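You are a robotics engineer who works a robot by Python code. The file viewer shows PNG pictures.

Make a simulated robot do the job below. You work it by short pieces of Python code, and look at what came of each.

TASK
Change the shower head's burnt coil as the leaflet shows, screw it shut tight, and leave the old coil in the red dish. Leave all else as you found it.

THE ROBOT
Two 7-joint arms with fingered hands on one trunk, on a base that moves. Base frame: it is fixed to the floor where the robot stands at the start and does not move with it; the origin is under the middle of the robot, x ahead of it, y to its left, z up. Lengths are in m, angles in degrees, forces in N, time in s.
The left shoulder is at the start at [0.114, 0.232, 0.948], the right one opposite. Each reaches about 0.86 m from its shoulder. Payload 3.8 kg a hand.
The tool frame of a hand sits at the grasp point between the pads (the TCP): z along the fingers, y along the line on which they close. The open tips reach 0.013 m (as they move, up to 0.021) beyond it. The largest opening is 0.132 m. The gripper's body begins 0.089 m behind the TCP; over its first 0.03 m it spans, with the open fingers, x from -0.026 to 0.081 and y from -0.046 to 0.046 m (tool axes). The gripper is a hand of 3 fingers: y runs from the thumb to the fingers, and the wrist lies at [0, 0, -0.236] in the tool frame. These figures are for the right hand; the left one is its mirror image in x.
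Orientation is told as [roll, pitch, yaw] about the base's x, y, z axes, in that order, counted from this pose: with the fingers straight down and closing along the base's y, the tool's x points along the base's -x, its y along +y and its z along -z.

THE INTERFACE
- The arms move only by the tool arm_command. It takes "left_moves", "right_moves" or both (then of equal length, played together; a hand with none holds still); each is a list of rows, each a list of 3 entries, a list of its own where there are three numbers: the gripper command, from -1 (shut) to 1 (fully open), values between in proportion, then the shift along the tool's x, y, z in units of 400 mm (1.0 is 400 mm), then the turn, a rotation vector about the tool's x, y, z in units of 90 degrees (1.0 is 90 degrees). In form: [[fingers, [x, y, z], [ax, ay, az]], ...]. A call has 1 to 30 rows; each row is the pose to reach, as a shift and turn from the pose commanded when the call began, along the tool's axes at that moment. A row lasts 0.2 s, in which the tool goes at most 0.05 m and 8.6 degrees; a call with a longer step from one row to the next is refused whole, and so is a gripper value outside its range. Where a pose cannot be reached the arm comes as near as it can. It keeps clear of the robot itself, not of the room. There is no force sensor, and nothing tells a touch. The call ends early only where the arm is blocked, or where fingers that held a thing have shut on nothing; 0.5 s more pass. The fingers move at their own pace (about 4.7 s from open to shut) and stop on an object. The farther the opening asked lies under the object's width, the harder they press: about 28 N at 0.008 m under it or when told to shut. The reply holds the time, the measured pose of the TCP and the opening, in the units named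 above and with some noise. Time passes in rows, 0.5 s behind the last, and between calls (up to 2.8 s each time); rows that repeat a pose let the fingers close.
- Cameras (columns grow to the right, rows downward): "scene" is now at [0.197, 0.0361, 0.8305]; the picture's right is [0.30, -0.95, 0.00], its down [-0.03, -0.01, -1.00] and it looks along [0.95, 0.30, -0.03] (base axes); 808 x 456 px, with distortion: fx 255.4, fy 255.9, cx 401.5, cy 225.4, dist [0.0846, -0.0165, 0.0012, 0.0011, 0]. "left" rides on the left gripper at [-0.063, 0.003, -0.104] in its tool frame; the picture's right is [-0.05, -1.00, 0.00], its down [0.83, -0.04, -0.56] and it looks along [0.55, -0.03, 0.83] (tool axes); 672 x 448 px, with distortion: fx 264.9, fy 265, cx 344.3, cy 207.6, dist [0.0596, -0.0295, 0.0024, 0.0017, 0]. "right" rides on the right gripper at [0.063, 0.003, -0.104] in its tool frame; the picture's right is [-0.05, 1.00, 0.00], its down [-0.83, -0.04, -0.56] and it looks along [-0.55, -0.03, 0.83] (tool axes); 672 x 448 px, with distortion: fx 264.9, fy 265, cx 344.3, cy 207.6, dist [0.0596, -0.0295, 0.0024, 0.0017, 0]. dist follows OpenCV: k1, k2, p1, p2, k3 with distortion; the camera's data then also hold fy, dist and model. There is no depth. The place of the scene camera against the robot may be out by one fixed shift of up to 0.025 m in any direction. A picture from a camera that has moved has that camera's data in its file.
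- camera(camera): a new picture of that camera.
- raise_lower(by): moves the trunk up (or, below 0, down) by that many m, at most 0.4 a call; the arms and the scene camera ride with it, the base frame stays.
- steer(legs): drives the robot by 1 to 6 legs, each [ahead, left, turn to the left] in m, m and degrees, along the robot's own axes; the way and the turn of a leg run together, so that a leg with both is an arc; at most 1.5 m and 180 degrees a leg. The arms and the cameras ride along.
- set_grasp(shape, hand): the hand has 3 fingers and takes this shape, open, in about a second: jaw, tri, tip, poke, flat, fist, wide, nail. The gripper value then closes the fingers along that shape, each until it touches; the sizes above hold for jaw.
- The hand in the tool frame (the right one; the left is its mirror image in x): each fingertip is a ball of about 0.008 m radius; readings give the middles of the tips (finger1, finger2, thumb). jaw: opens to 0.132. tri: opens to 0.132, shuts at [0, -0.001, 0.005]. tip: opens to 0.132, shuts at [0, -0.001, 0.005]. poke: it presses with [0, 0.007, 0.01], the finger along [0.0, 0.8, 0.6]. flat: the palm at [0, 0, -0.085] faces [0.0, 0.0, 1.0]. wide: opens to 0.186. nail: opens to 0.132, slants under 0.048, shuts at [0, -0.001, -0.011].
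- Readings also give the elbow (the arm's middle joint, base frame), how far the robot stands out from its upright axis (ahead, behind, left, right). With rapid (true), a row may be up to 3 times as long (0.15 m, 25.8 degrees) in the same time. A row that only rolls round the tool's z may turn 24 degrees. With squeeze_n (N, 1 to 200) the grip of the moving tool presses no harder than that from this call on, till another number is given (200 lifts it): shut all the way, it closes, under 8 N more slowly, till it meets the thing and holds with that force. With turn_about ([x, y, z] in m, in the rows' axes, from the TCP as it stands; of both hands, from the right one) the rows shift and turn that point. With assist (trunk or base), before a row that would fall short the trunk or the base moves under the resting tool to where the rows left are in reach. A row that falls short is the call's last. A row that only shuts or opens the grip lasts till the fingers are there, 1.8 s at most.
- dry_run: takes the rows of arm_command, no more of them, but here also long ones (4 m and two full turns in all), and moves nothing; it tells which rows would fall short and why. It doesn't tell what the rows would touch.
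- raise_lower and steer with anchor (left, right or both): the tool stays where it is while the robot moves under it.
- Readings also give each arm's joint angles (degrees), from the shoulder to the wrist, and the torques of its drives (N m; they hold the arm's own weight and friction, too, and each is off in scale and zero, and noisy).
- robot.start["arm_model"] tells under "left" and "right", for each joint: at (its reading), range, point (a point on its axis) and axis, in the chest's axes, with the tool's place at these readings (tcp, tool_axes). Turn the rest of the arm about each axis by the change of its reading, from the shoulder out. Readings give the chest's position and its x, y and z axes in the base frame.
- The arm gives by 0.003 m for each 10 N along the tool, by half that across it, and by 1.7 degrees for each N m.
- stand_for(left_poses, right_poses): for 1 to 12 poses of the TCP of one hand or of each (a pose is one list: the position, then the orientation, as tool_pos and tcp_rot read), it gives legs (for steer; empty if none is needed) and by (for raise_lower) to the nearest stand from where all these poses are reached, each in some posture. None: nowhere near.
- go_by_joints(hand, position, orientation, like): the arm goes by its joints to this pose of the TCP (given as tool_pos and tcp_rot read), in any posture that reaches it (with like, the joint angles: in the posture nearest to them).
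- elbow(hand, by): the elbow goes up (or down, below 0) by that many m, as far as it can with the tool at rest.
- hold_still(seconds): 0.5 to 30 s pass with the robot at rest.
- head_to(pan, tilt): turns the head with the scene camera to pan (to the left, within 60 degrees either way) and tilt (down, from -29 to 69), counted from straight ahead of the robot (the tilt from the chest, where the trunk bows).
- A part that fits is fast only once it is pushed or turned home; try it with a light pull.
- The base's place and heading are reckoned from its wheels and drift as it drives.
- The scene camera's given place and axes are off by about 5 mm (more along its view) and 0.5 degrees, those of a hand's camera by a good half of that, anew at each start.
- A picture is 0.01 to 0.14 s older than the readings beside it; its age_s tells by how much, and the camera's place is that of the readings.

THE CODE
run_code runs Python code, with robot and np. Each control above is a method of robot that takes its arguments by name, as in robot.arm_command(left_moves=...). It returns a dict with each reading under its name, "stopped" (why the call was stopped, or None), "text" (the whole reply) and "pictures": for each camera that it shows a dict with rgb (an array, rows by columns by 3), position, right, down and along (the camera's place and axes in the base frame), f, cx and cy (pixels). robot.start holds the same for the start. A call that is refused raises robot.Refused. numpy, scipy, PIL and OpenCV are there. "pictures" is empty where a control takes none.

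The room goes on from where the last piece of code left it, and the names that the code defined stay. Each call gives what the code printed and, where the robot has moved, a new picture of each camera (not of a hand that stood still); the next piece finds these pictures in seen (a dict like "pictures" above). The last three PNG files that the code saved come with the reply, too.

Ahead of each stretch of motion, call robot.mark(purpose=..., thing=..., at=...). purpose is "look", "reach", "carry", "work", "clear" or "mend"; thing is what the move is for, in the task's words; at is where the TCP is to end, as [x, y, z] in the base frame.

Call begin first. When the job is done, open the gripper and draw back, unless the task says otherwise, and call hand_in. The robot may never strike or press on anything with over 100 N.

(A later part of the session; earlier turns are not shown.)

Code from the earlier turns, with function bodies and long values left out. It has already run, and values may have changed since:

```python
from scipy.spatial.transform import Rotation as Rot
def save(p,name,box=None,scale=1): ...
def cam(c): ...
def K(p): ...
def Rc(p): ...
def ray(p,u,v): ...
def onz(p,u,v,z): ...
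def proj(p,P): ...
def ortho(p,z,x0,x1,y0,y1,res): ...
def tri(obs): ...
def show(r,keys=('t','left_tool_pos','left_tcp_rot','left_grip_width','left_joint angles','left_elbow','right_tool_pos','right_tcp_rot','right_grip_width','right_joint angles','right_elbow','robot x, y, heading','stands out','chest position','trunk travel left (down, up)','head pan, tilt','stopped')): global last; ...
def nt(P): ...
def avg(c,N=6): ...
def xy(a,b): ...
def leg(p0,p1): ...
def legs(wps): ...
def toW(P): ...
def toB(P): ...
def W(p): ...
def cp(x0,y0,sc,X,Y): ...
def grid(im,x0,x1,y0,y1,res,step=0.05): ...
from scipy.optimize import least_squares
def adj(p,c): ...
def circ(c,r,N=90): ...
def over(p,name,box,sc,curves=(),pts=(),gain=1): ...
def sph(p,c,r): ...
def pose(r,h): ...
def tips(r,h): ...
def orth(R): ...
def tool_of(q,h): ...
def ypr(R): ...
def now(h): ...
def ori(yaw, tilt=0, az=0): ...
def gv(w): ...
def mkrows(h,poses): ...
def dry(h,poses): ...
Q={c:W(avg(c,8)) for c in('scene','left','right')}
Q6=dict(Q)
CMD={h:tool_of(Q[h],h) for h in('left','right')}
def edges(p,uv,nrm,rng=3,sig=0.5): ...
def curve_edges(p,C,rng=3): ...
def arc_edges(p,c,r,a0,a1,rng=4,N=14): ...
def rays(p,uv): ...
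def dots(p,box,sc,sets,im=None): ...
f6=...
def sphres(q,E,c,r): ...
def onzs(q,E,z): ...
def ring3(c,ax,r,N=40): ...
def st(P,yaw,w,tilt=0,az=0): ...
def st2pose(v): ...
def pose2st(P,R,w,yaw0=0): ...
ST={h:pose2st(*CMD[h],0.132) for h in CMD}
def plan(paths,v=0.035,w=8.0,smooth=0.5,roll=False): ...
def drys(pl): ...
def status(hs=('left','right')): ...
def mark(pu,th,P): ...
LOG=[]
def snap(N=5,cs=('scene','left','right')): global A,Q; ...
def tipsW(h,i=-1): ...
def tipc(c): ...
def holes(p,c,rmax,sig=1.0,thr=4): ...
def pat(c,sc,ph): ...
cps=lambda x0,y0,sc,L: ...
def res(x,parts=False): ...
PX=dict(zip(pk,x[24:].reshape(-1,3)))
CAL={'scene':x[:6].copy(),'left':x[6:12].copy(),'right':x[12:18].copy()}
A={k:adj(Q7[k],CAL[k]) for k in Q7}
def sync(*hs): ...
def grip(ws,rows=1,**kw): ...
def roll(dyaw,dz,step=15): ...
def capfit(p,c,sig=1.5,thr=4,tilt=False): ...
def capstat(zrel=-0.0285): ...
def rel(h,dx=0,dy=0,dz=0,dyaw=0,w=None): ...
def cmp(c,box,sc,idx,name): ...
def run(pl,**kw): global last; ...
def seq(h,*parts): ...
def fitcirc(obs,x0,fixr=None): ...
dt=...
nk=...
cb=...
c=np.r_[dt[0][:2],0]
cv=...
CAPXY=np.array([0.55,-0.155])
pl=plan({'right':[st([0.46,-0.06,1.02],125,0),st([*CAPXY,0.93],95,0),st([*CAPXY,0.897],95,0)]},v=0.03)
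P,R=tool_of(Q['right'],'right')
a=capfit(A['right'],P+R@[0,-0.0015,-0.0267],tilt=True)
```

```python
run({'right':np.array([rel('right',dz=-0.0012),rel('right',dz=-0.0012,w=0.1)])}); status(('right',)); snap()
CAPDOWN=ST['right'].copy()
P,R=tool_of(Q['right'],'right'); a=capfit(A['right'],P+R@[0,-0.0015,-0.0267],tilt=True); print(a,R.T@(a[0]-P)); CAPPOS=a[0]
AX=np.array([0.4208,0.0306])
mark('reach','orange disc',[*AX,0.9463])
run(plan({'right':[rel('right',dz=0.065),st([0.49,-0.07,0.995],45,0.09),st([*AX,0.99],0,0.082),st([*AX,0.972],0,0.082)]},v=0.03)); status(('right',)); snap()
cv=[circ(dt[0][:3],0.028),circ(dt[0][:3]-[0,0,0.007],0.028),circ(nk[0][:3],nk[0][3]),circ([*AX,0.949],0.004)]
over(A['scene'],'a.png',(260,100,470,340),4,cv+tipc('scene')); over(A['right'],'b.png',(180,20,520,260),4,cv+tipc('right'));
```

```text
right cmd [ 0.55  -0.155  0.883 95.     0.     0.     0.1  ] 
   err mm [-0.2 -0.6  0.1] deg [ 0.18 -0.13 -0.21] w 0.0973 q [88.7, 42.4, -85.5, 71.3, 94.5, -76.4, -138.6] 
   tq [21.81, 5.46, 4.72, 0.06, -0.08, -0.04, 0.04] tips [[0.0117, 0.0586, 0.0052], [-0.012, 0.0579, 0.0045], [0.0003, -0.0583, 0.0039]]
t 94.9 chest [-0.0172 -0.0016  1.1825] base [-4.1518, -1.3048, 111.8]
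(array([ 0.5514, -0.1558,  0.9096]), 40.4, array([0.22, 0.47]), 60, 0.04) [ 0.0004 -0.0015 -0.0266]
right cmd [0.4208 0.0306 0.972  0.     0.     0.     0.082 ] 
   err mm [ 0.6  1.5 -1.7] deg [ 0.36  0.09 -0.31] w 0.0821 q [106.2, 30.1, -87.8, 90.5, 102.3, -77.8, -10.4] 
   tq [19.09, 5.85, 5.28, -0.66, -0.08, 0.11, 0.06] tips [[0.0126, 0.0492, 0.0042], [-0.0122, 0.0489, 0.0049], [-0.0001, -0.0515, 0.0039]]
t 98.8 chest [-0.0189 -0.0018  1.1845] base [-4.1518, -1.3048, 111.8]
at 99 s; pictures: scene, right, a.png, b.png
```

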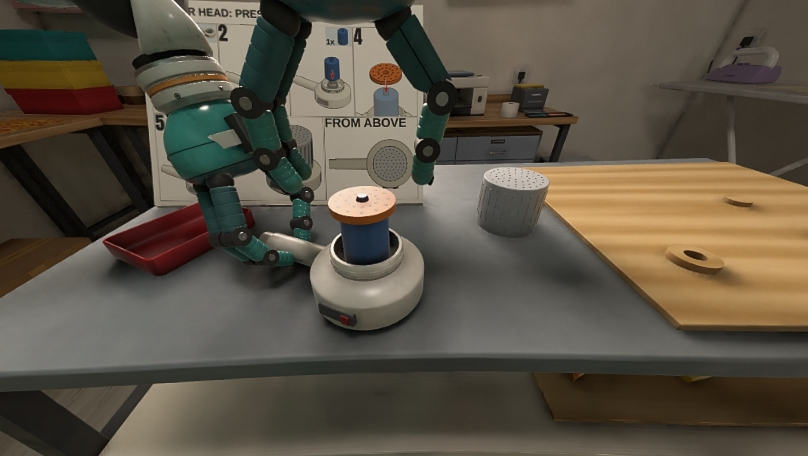

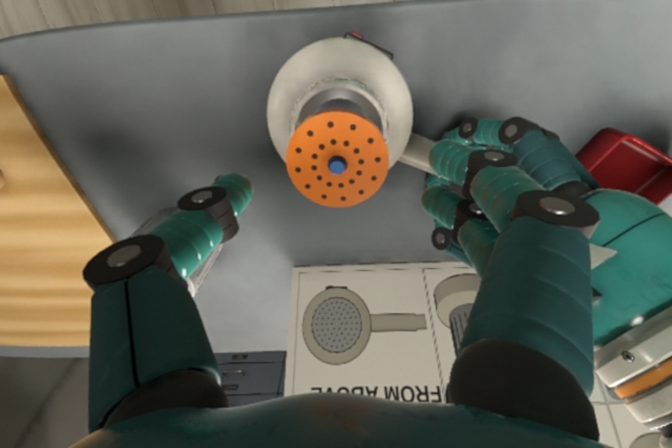

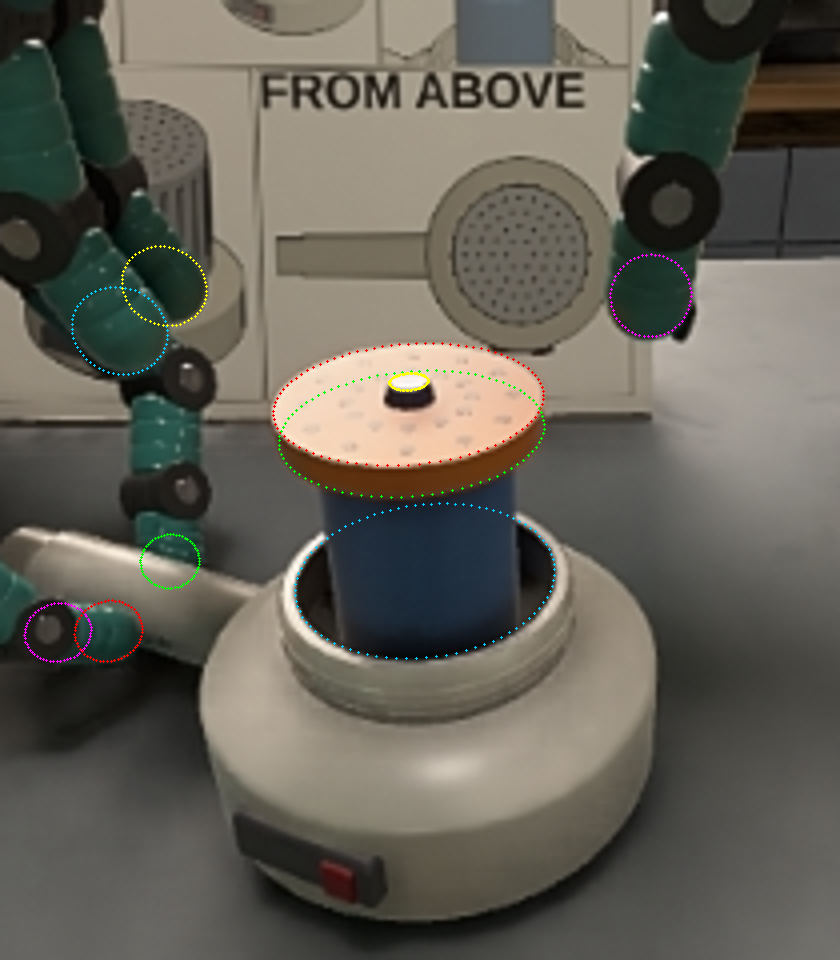

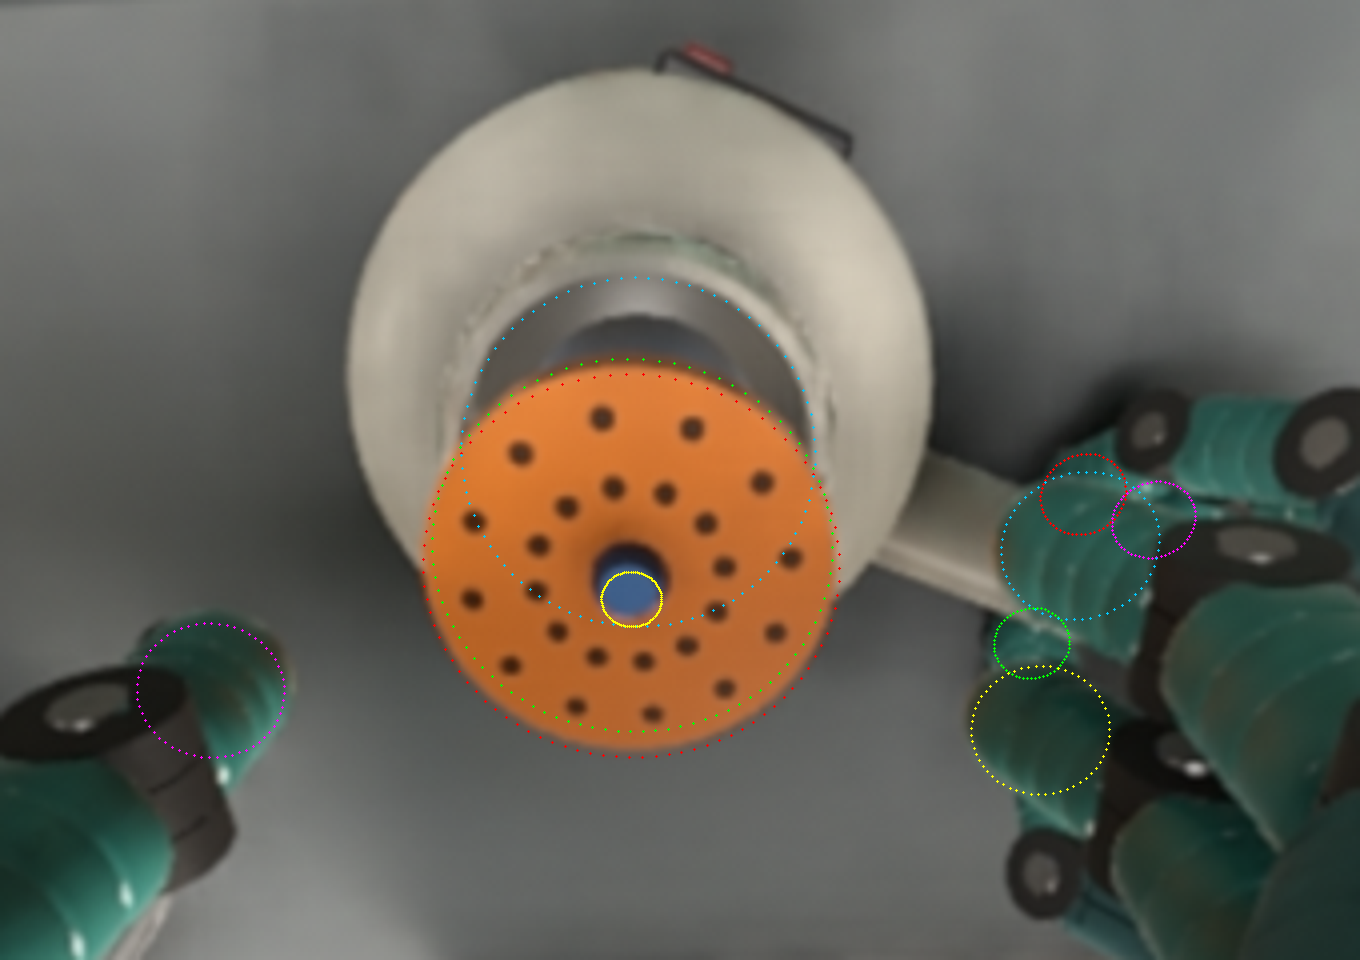

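```python
def dholes(p,c):
    E=holes(p,c,0.026,2.0,5); X=onzs(p,E,c[2]); return E[np.linalg.norm(X[:,:2]-c[:2],axis=1)>0.009]
E=dholes(A['right'],dt[0][:3]); X=onzs(A['right'],E,0.9453); m=X.mean(0); rr=np.sort(np.linalg.norm(X-m,axis=1)); print(len(E),m,rr)
DR=(rr[:12].mean(),rr[-12:].mean())
def dpat(ph): return np.array([[r*np.cos(ph+j*np.pi/6),r*np.sin(ph+j*np.pi/6),0] for r in DR for j in range(12)])
def discfit(p,c):
    E=dholes(p,np.array(c)); X=onzs(p,E,c[2]); cc=X.mean(0) if len(E)==24 else np.array(c); d=X-cc
    ph=np.angle(np.exp(12j*np.arctan2(d[:,1],d[:,0])).mean())/12; x=np.r_[cc,ph,0,0]
    def model(x): return x[:3]+Rot.from_rotvec([x[4],x[5],0]).apply(dpat(x[3]))
    for it in range(4):
        i=np.linalg.norm(E[:,None]-proj(p,model(x))[None],axis=2).argmin(1)
        so=least_squares(lambda x:(proj(p,model(x)[i])-E).ravel(),x,loss='cauchy',f_scale=0.4,x_scale=0.01); x=so.x
    return x[:3],np.degrees(x[3:]).round(2),len(E),round(float(np.median(abs(so.fun))),2)
def intool(X,h='right'):
    P,R=tool_of(Q[h],h); return R.T@(np.array(X)-P)
a=discfit(A['right'],dt[0][:3]); print(a,intool(a[0]))
d=CMD['right'][1]@(intool(a[0])-[0,-0.0013,0.0005]); print(d)
Dg=rel('right',*d,w=0.07); print(Dg)
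if np.linalg.norm(Dg[:3]-[*AX,0.9465])<0.003:
    run(plan({'right':[Dg]},v=0.012)); grip({'right':0},2,squeeze_n=10); status(('right',)); snap()
    a=discfit(A['right'],dt[0][:3]); print(a,intool(a[0])); IDG=len(LOG)-1
    over(A['scene'],'a.png',(290,150,440,280),7,cv+tipc('scene')); over(A['left'],'b.png',(250,300,430,448),6,cv+tipc('left'));
```

```text
24 [0.4195 0.0303 0.9453] [0.0128 0.0128 0.0128 0.0129 0.0129 0.0129 0.0129 0.0129 0.0129 0.0129 0.0129 0.0129 0.0216 0.0217 0.0217 0.0217 0.0217 0.0217 0.0217 0.0217 0.0217 0.0217
 0.0218 0.0218]
(array([0.4196, 0.0303, 0.9453]), array([ 5.59,  0.65, -0.11]), 24, 0.03) [ 0.0019 -0.0016  0.025 ]
[-0.0019 -0.0003 -0.0245]
[0.4189 0.0303 0.9475 0.     0.     0.     0.07  ]
right cmd [0.4189 0.0303 0.9475 0.     0.     0.     0.    ] 
   err mm [-0.2  1.3 -0.4] deg [-0.03 -0.   -0.28] w 0.0477 q [104.8, 29.3, -89.9, 90.8, 100.7, -75.0, -9.2] 
   tq [19.51, 5.19, 5.27, -0.7, -0.03, 0.02, 0.05] tips [[0.0113, 0.0315, 0.0049], [-0.012, 0.0319, 0.0057], [0.0002, -0.0335, 0.0045]]
t 101.8 chest [-0.0188 -0.0017  1.1844] base [-4.1518, -1.3048, 111.8]
(array([0.4192, 0.0311, 0.9466]), array([5.3 , 0.24, 0.21]), 24, 0.04) [-0.0005 -0.0005  0.0004]
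at 102 s; pictures: scene, right, a.png, b.png
```

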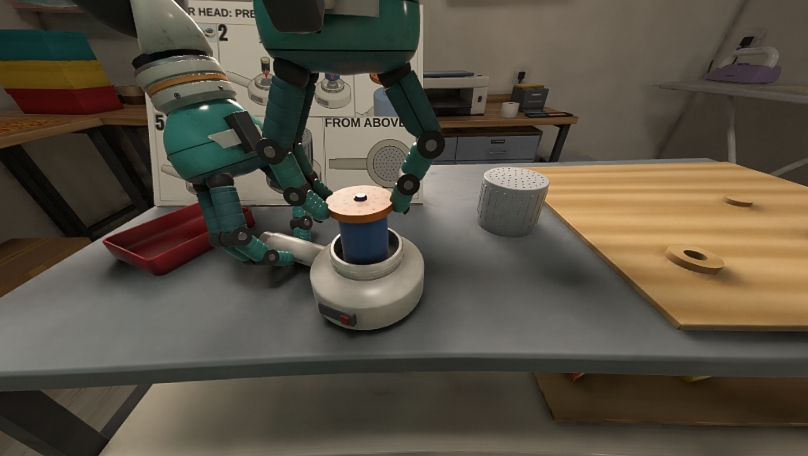

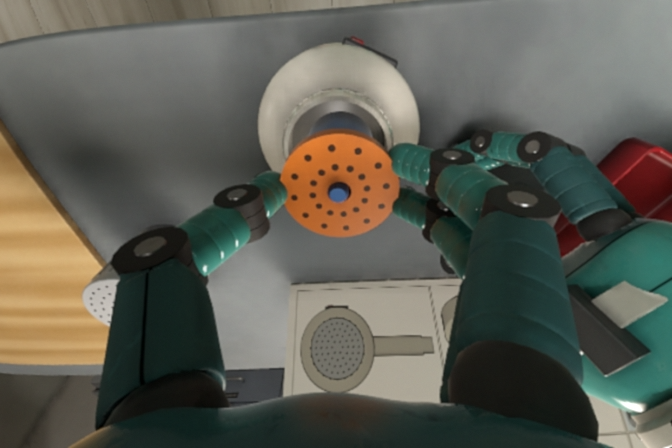

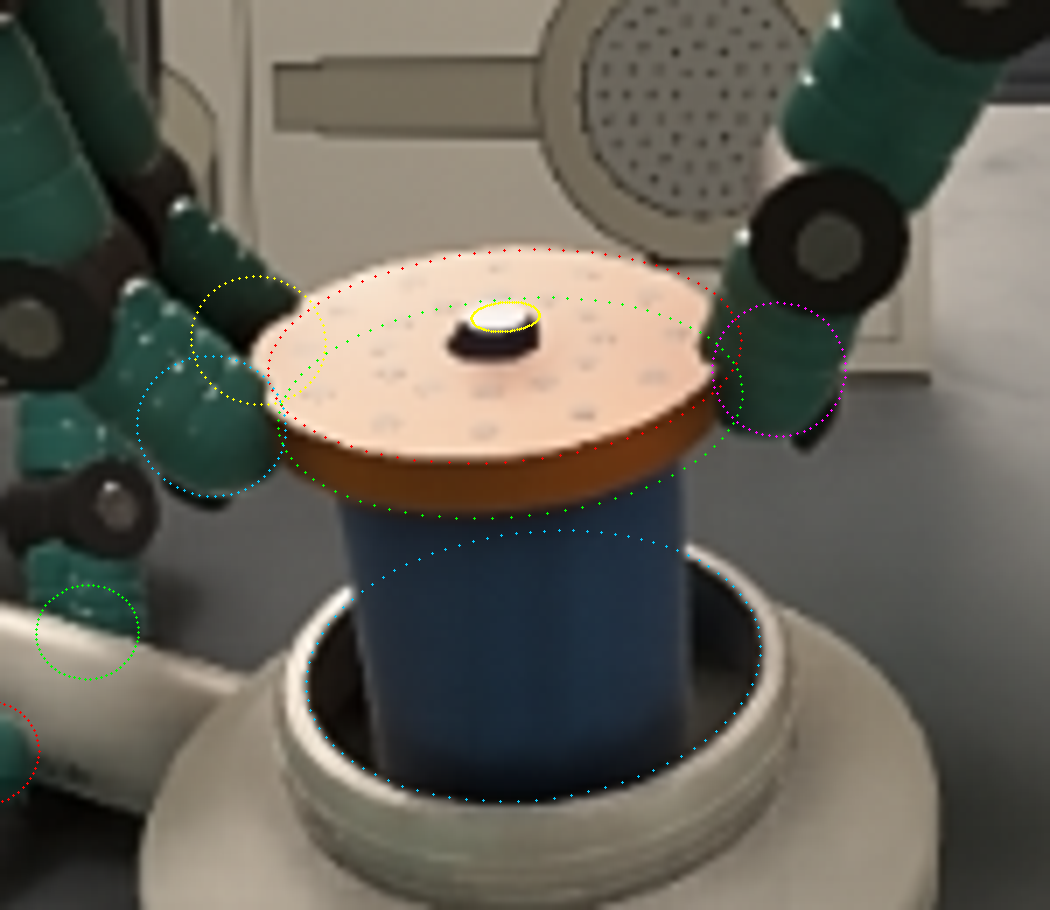

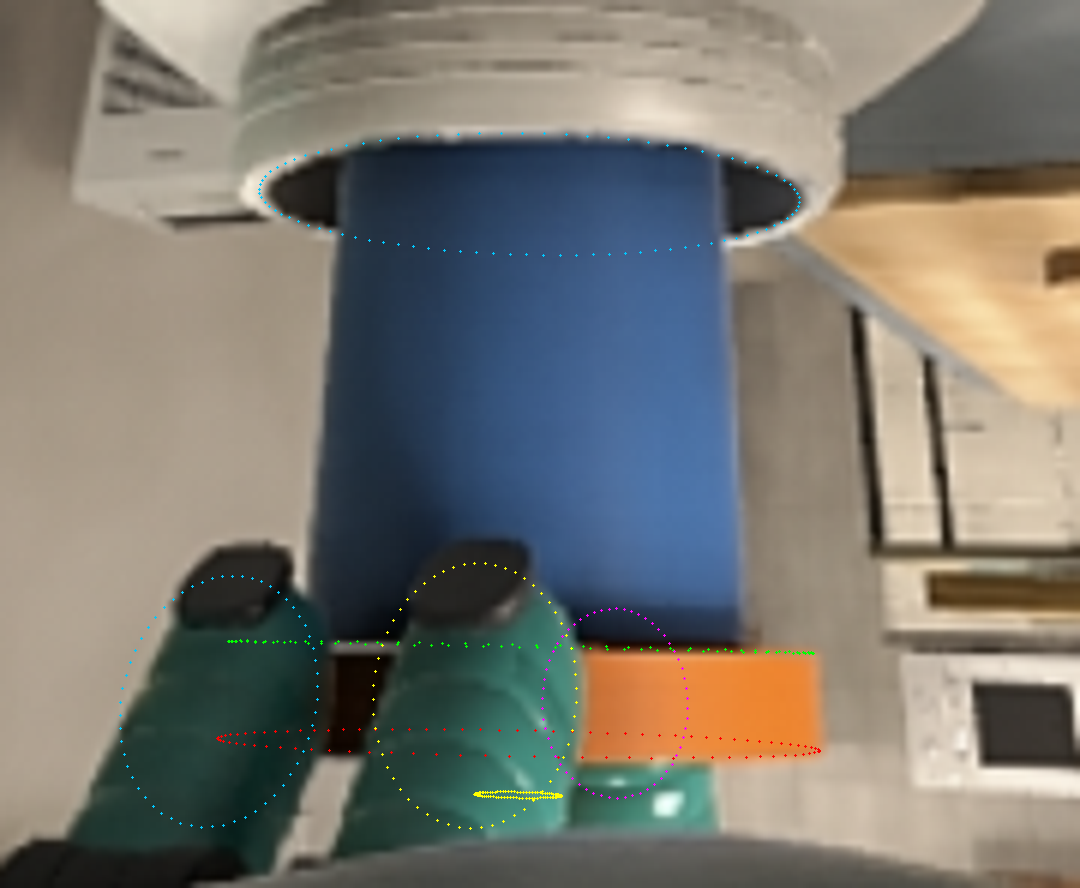

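```python
RING=PX['ring'].copy()
mark('carry','orange disc',RING+[0,0,0.0075])
run({'right':np.array([rel('right',dy=-0.001,dz=z) for z in(0.003,0.009,0.018,0.028)])}); snap(3)
P,R=tool_of(Q['right'],'right'); a=discfit(A['right'],P); print(a,intool(a[0]))
save(Q['scene'],'b.png',(290,130,440,280),6); ISL=len(LOG)-1
if np.linalg.norm(intool(a[0]))<0.003 and a[2]>=22:
    run(plan({'right':[st([0.43,-0.07,0.98],0,0),st([*RING[:2],0.93],0,0),st([*RING[:2],0.89],0,0)]},v=0.035)); status(('right',)); snap()
    P,R=tool_of(Q['right'],'right'); a=discfit(A['right'],P); print(a,intool(a[0]))
    cv=[circ(RING,0.0205),circ(RING-[0,0,0.0105],0.0205),circ(a[0],0.028)]
    over(A['scene'],'a.png',(630,170,790,290),7,cv); over(A['right'],'c.png',(230,70,450,260),5,cv)
```

```text
(array([0.4196, 0.0298, 0.9749]), array([5.23, 0.35, 0.17]), 24, 0.03) [-0.0006 -0.0005  0.0004]
right cmd [ 0.4548 -0.3139  0.89    0.      0.      0.      0.    ] 
   err mm [-0.8 -0.4  0.1] deg [-0.12  0.01 -0.25] w 0.0477 q [88.0, 73.7, -94.2, 100.5, 95.4, -67.6, -46.4] 
   tq [16.26, 5.51, 4.99, -0.03, -0.12, 0.1, 0.05] tips [[0.0113, 0.0315, 0.0049], [-0.012, 0.0319, 0.0057], [0.0002, -0.0335, 0.0045]]
t 106.3 chest [-0.0184 -0.0018  1.184 ] base [-4.1517, -1.3048, 111.8]
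(array([ 0.4546, -0.3148,  0.8898]), array([5.23, 0.39, 0.02]), 26, 0.05) [-0.0006 -0.0005  0.0004]
at 106 s; pictures: scene, right, b.png, a.png, c.png
```

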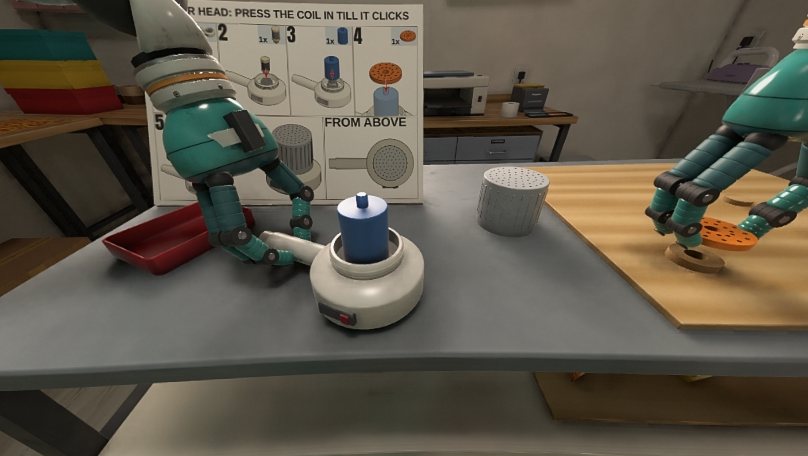

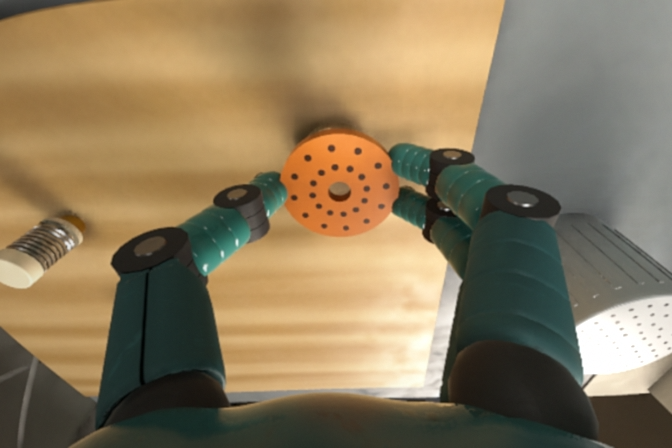

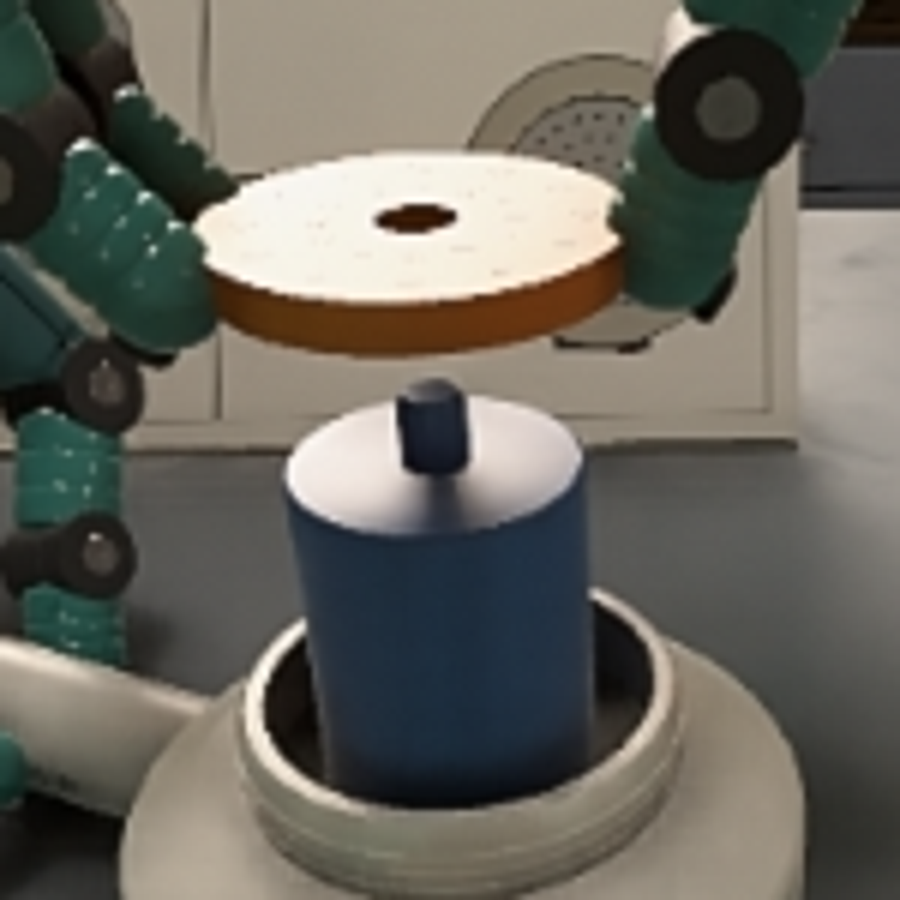

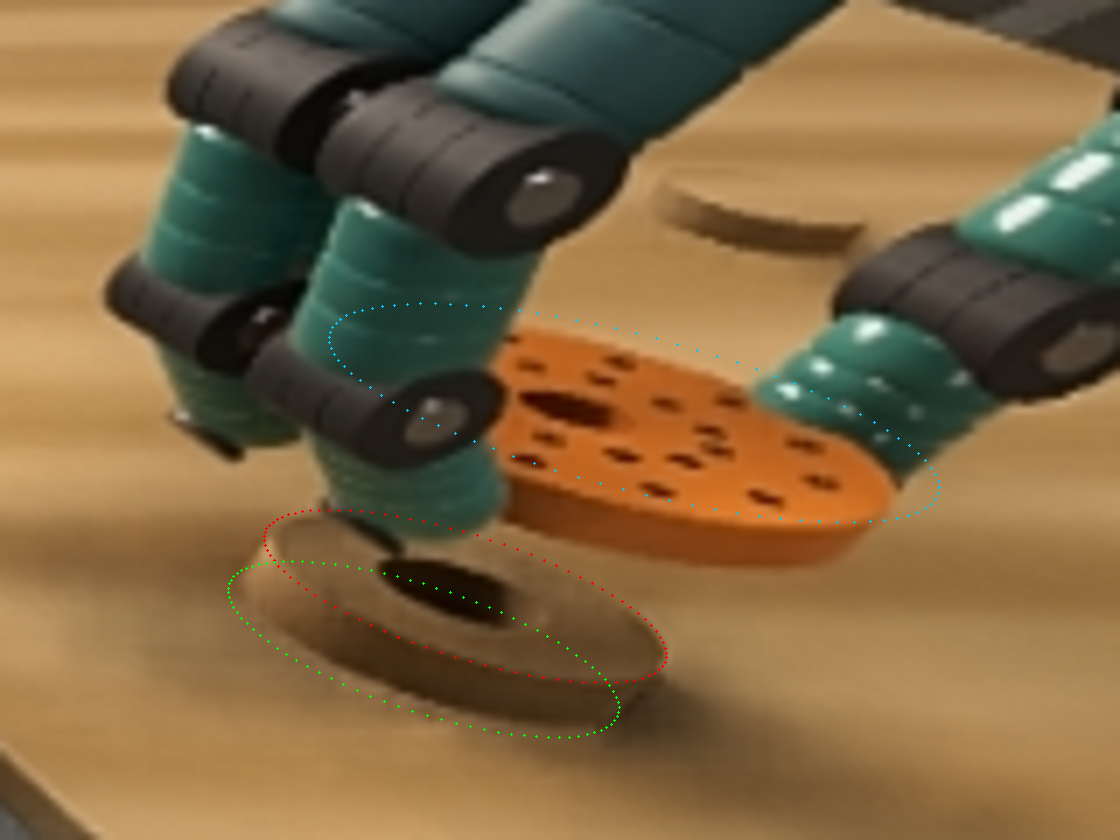

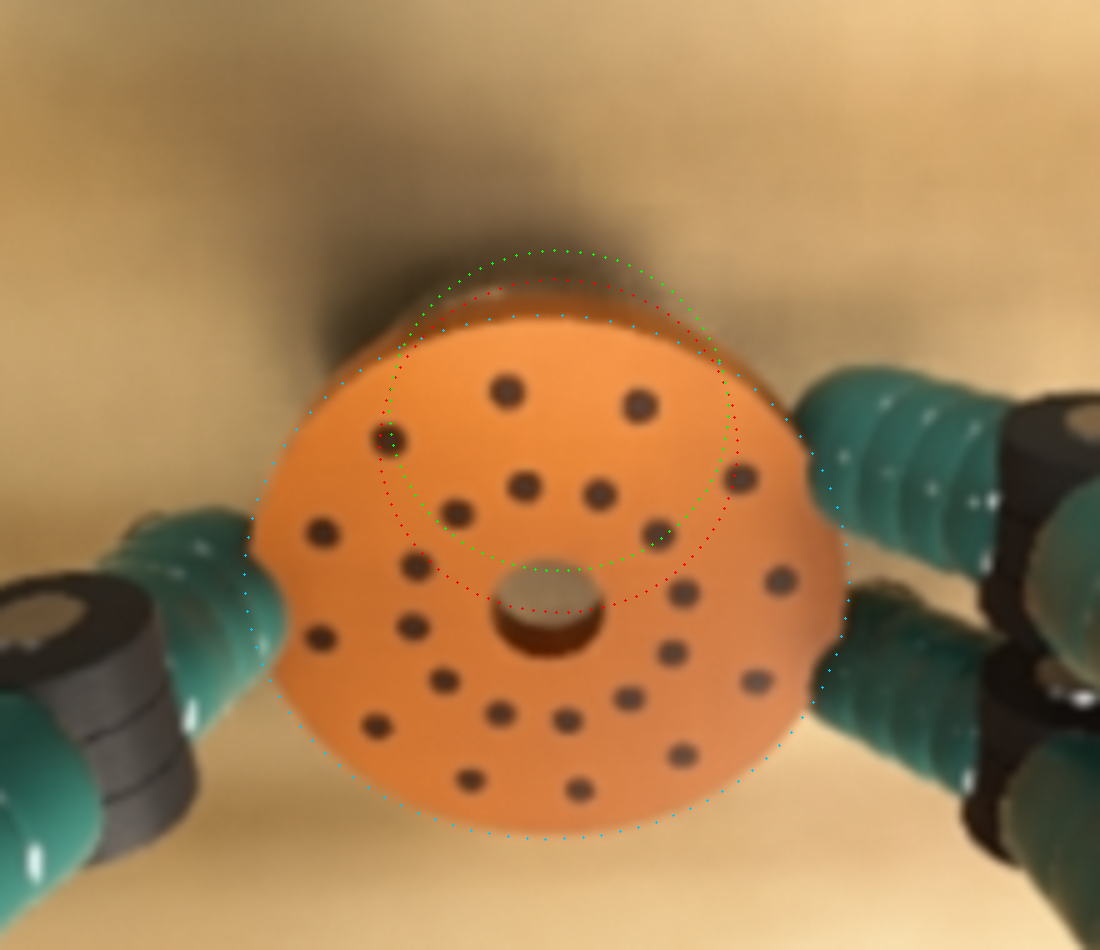

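```python
IRING=len(LOG)-1
D=onz(A['scene'],*cp(630,170,7,568,408),0.8898); print(D)
for z in(0.849,0.851,0.853,0.855): print(z,onz(A['scene'],*cp(630,170,7,450,590),z)-D)
A6={k:adj(Q6[k],CAL[k]) for k in Q6}
for z in(0.849,0.853): print('ring by right6',onz(A6['right'],*f6['ring']['r'],z))
save(Q['right'],'a.png',(0,195,110,305),8)
print('coil top',tri([(A['right'],13,273),(A6['right'],*cp(40,60,2.7,226,296))]))
over(A['right'],'b.png',(280,100,400,170),10,[circ([0.4555,-0.318,0.853],0.0205),circ([0.4555,-0.318,0.845],0.0205)],gain=1.8);
```

```text
[ 0.4533 -0.3076  0.8898]
0.849 [ 0.0097 -0.0164 -0.0408]
0.851 [ 0.0073 -0.0131 -0.0388]
0.853 [ 0.0048 -0.0098 -0.0368]
0.855 [ 0.0024 -0.0064 -0.0348]
ring by right6 [ 0.4574 -0.3173  0.849 ]
ring by right6 [ 0.4561 -0.3154  0.853 ]
coil top (array([ 0.4937, -0.4947,  0.8939]), [array([2.1, 0.9]), array([-0.6, -0.4])])
at 106 s; pictures: a.png, b.png
```

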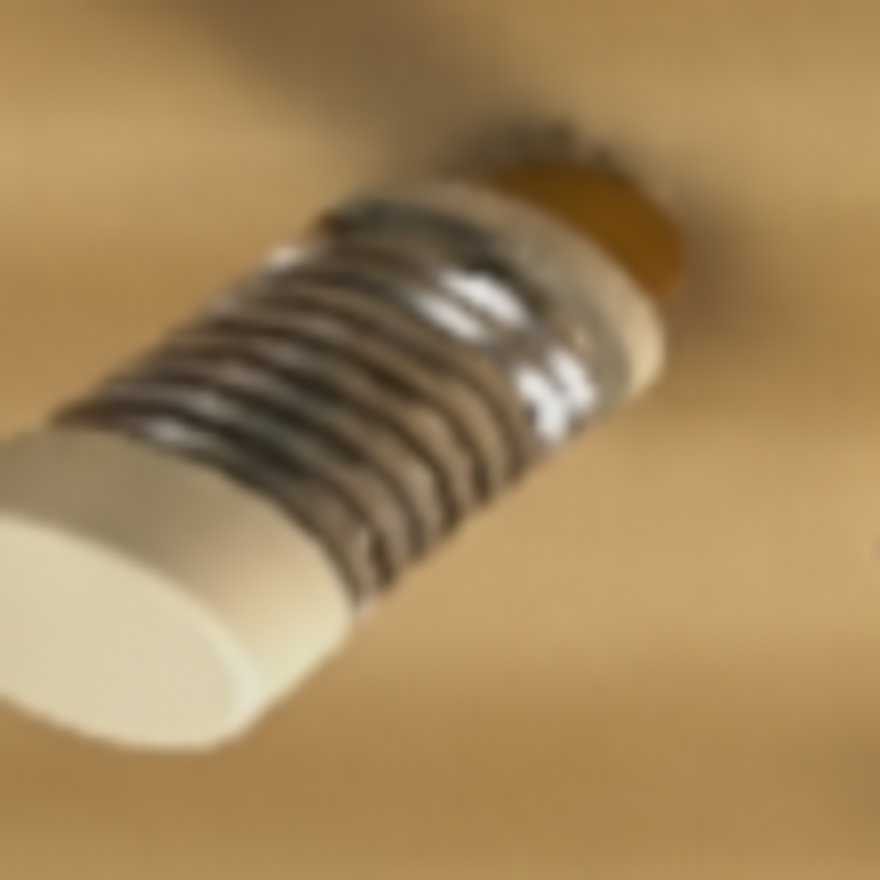

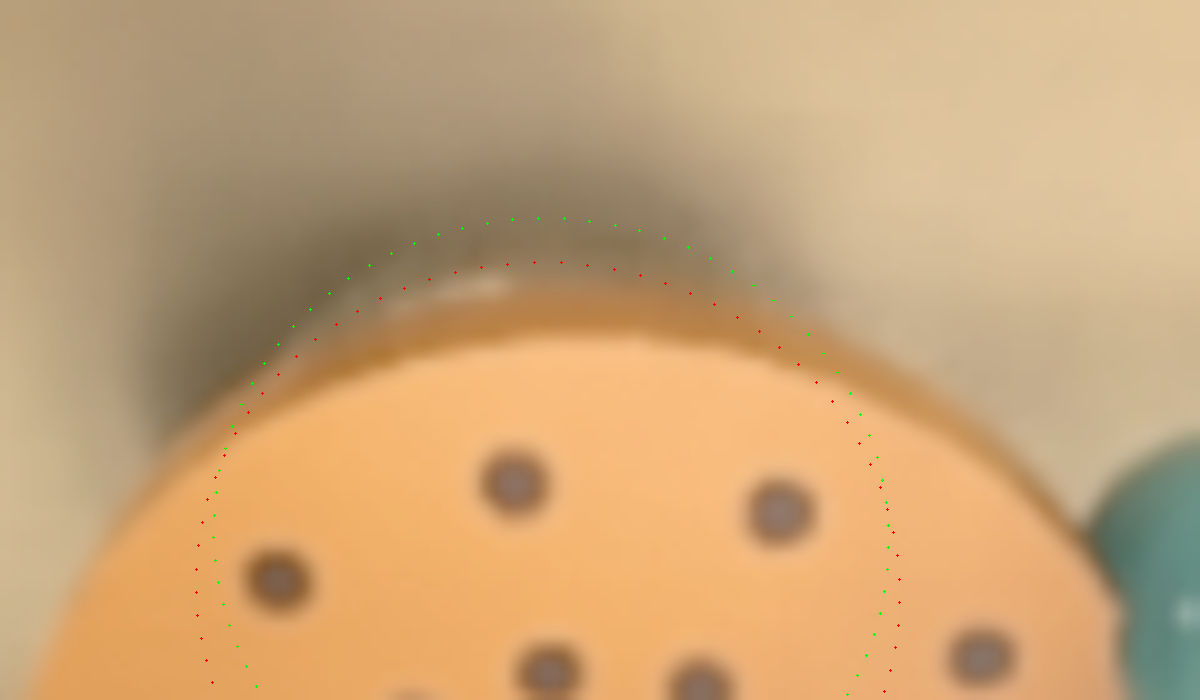

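```python
run({'right':np.array([rel('right',0.001,-0.002,-0.007),rel('right',0.002,-0.005,-0.018),rel('right',0.002,-0.005,-0.025),rel('right',0.002,-0.005,-0.0285)])}); status(('right',)); snap()
P,R=tool_of(Q['right'],'right'); a=discfit(A['right'],P); print(a,intool(a[0]))
cmp('scene',(640,215,760,290),7,(-2,-1),'a.png')
```

```text
right cmd [ 0.4568 -0.3189  0.8615  0.      0.      0.      0.    ] 
   err mm [0.5 0.2 2.5] deg [-0.07  0.08 -0.31] w 0.0474 q [86.0, 71.9, -96.3, 98.1, 94.3, -64.1, -47.3] 
   tq [13.14, 4.32, 3.51, 0.32, -0.02, 0.12, 0.07] tips [[0.0113, 0.0299, 0.0055], [-0.012, 0.0319, 0.0057], [0.0002, -0.0335, 0.0045]]
t 107.4 chest [-0.0194 -0.0016  1.1844] base [-4.1517, -1.3048, 111.8]
(array([ 0.4578, -0.3194,  0.8645]), array([ 5.26,  0.24, -0.41]), 24, 0.04) [-0.0005 -0.0007 -0.0005]
at 107 s; pictures: scene, right, a.png
```

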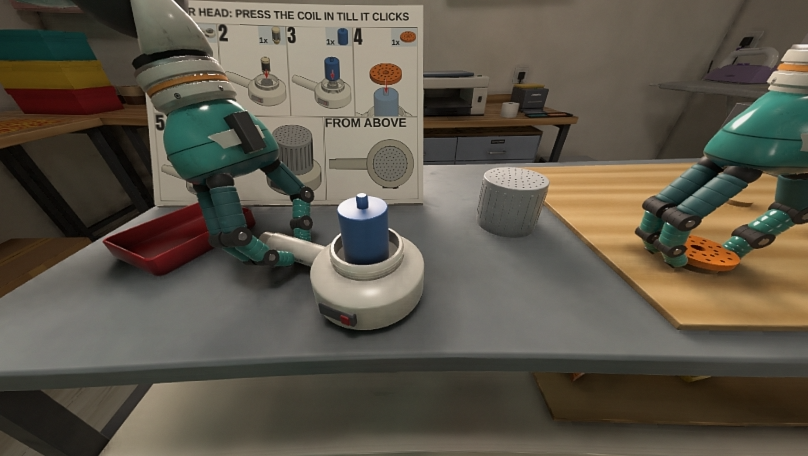

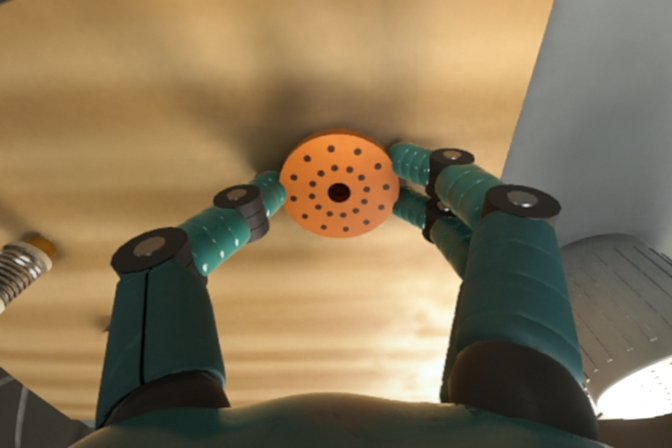

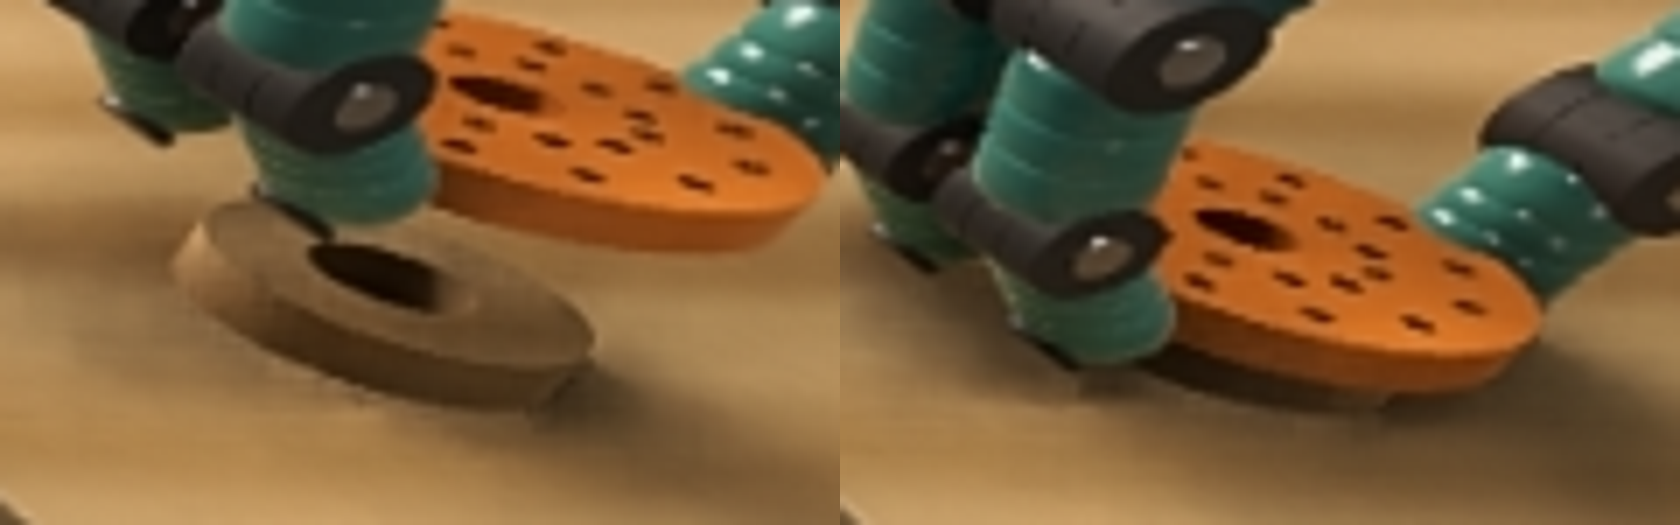

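```python
run({'right':np.array([rel('right',dz=0.0022),rel('right',dz=0.0022,w=0.072)])}); DISCDOWN=ST['right'].copy()
snap(3,('right',)); P,R=tool_of(Q['right'],'right'); a=discfit(A['right'],P); print(a,intool(a[0])); DISCIN=intool(a[0])
mark('reach','blue sleeve',[*AX,0.927])
SG=st([0.4195,0.0297,0.9275],0,0.066)
run(plan({'right':[rel('right',dz=0.06),st([0.43,-0.09,0.985],0,0.07),st([*SG[:2],0.985],0,0.066),st([*SG[:2],0.95],0,0.066)]},v=0.035)); status(('right',)); snap()
cv=[circ([*AX,0.9383],0.021),circ(nk[0][:3],nk[0][3]),circ([*AX,0.949],0.004)]
over(A['scene'],'a.png',(260,130,470,340),4,cv+tipc('scene')); over(A['right'],'b.png',(180,20,520,260),4,cv+tipc('right'));
```

```text
(array([ 0.4574, -0.3192,  0.8644]), array([ 5.25,  0.39, -0.2 ]), 24, 0.03) [-0.0005 -0.0007 -0.0008]
right cmd [0.4195 0.0297 0.95   0.     0.     0.     0.066 ] 
   err mm [0.1 0.7 0.5] deg [-0.14 -0.07 -0.27] w 0.0656 q [105.4, 29.7, -90.0, 91.0, 101.2, -75.1, -9.4] 
   tq [19.41, 4.79, 5.05, -0.97, -0.14, 0.11, 0.08] tips [[0.0112, 0.0412, 0.0045], [-0.012, 0.0411, 0.0048], [-0.0001, -0.0422, 0.0033]]
t 112.1 chest [-0.0172 -0.0022  1.1836] base [-4.1518, -1.3048, 111.8]
at 112 s; pictures: scene, right, a.png, b.png
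```

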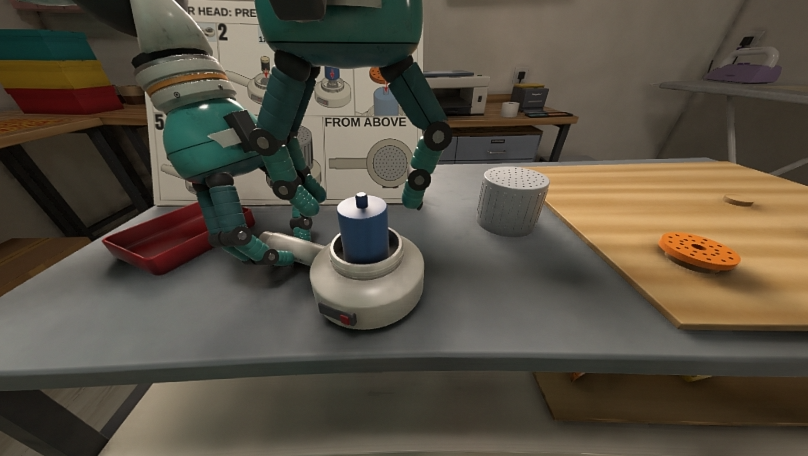

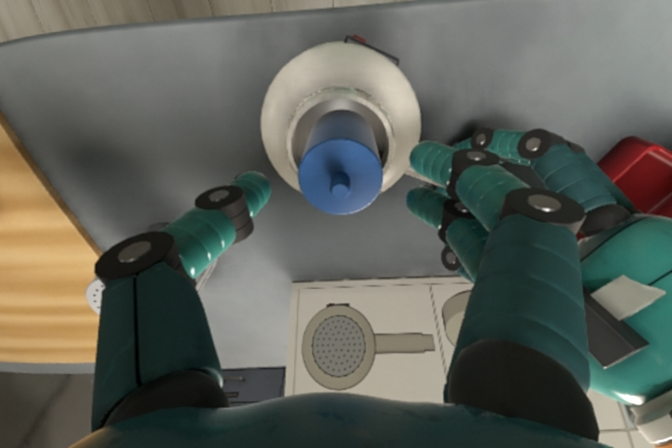

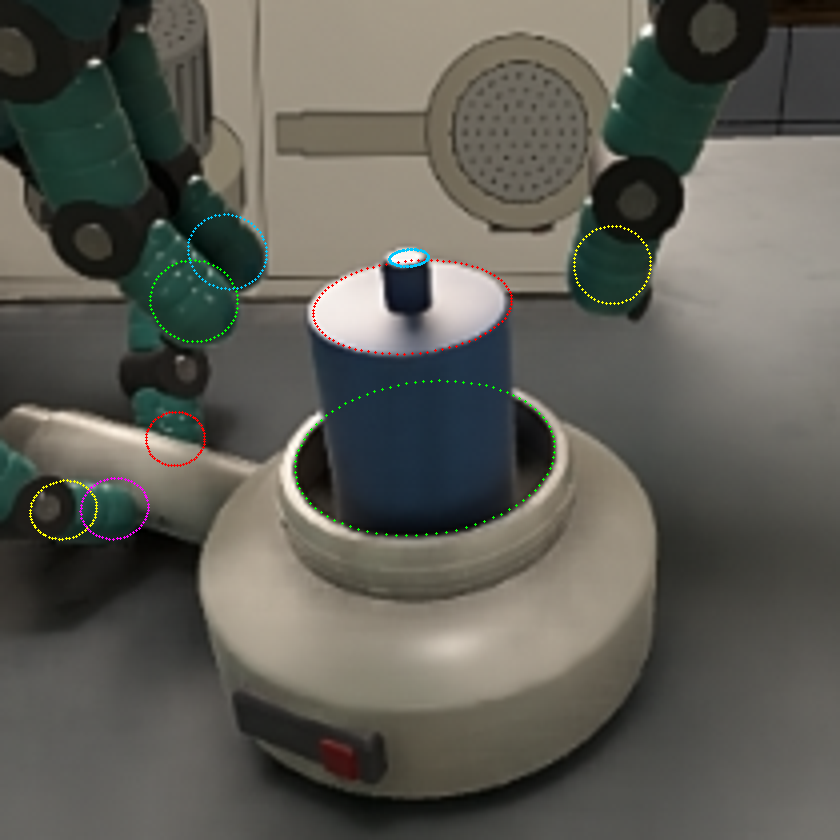

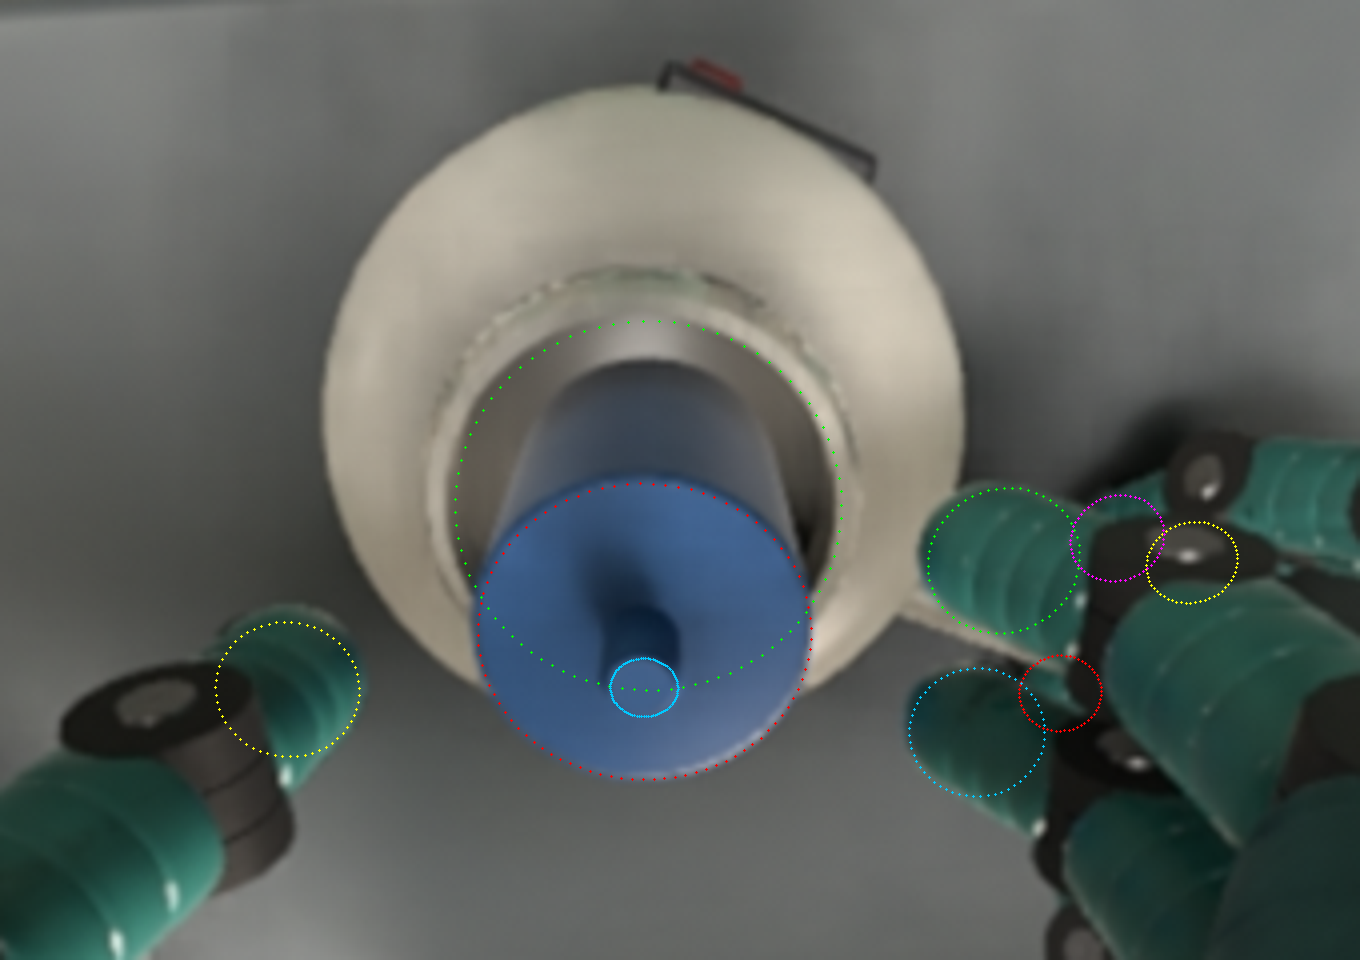

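```python
SG=st([0.4198,0.0297,0.9275],0,0.058)
run(plan({'right':[SG]},v=0.012)); grip({'right':0},2,squeeze_n=14); status(('right',)); snap(); ISG=len(LOG)-1
mark('carry','blue sleeve',[0.56,-0.30,0.89])
run(plan({'right':[rel('right',dz=0.012)]},v=0.006)); status(('right',)); snap()
cmp('scene',(300,150,430,310),6,(-2,-1),'a.png'); cmp('left',(260,300,420,448),5,(-2,-1),'b.png'); cmp('right',(260,70,420,260),5,(-2,-1),'c.png')
```

```text
right cmd [0.4198 0.0297 0.9275 0.     0.     0.     0.    ] 
   err mm [ 0.3  0.5 -0.2] deg [-0.13 -0.06 -0.33] w 0.0366 q [103.3, 28.7, -91.1, 90.6, 99.1, -73.5, -9.0] 
   tq [19.78, 4.99, 5.18, -0.55, -0.03, 0.02, 0.05] tips [[0.0122, 0.0249, 0.0054], [-0.0117, 0.0257, 0.0055], [0.0002, -0.026, 0.0039]]
t 115.2 chest [-0.0172 -0.0022  1.1836] base [-4.1518, -1.3048, 111.8]
right cmd [0.4198 0.0297 0.9395 0.     0.     0.     0.    ] 
   err mm [-1.   0.3  0.5] deg [-0.08 -0.   -0.26] w 0.0355 q [104.2, 29.2, -90.1, 90.9, 100.0, -74.6, -9.1] 
   tq [19.91, 5.58, 5.21, -0.71, 0.05, -0.1, 0.06] tips [[0.0122, 0.0249, 0.0054], [-0.0117, 0.0257, 0.0055], [0.0002, -0.026, 0.0039]]
t 116.6 chest [-0.0172 -0.0022  1.1836] base [-4.1518, -1.3048, 111.8]
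at 117 s; pictures: scene, right, a.png, b.png, c.png
```

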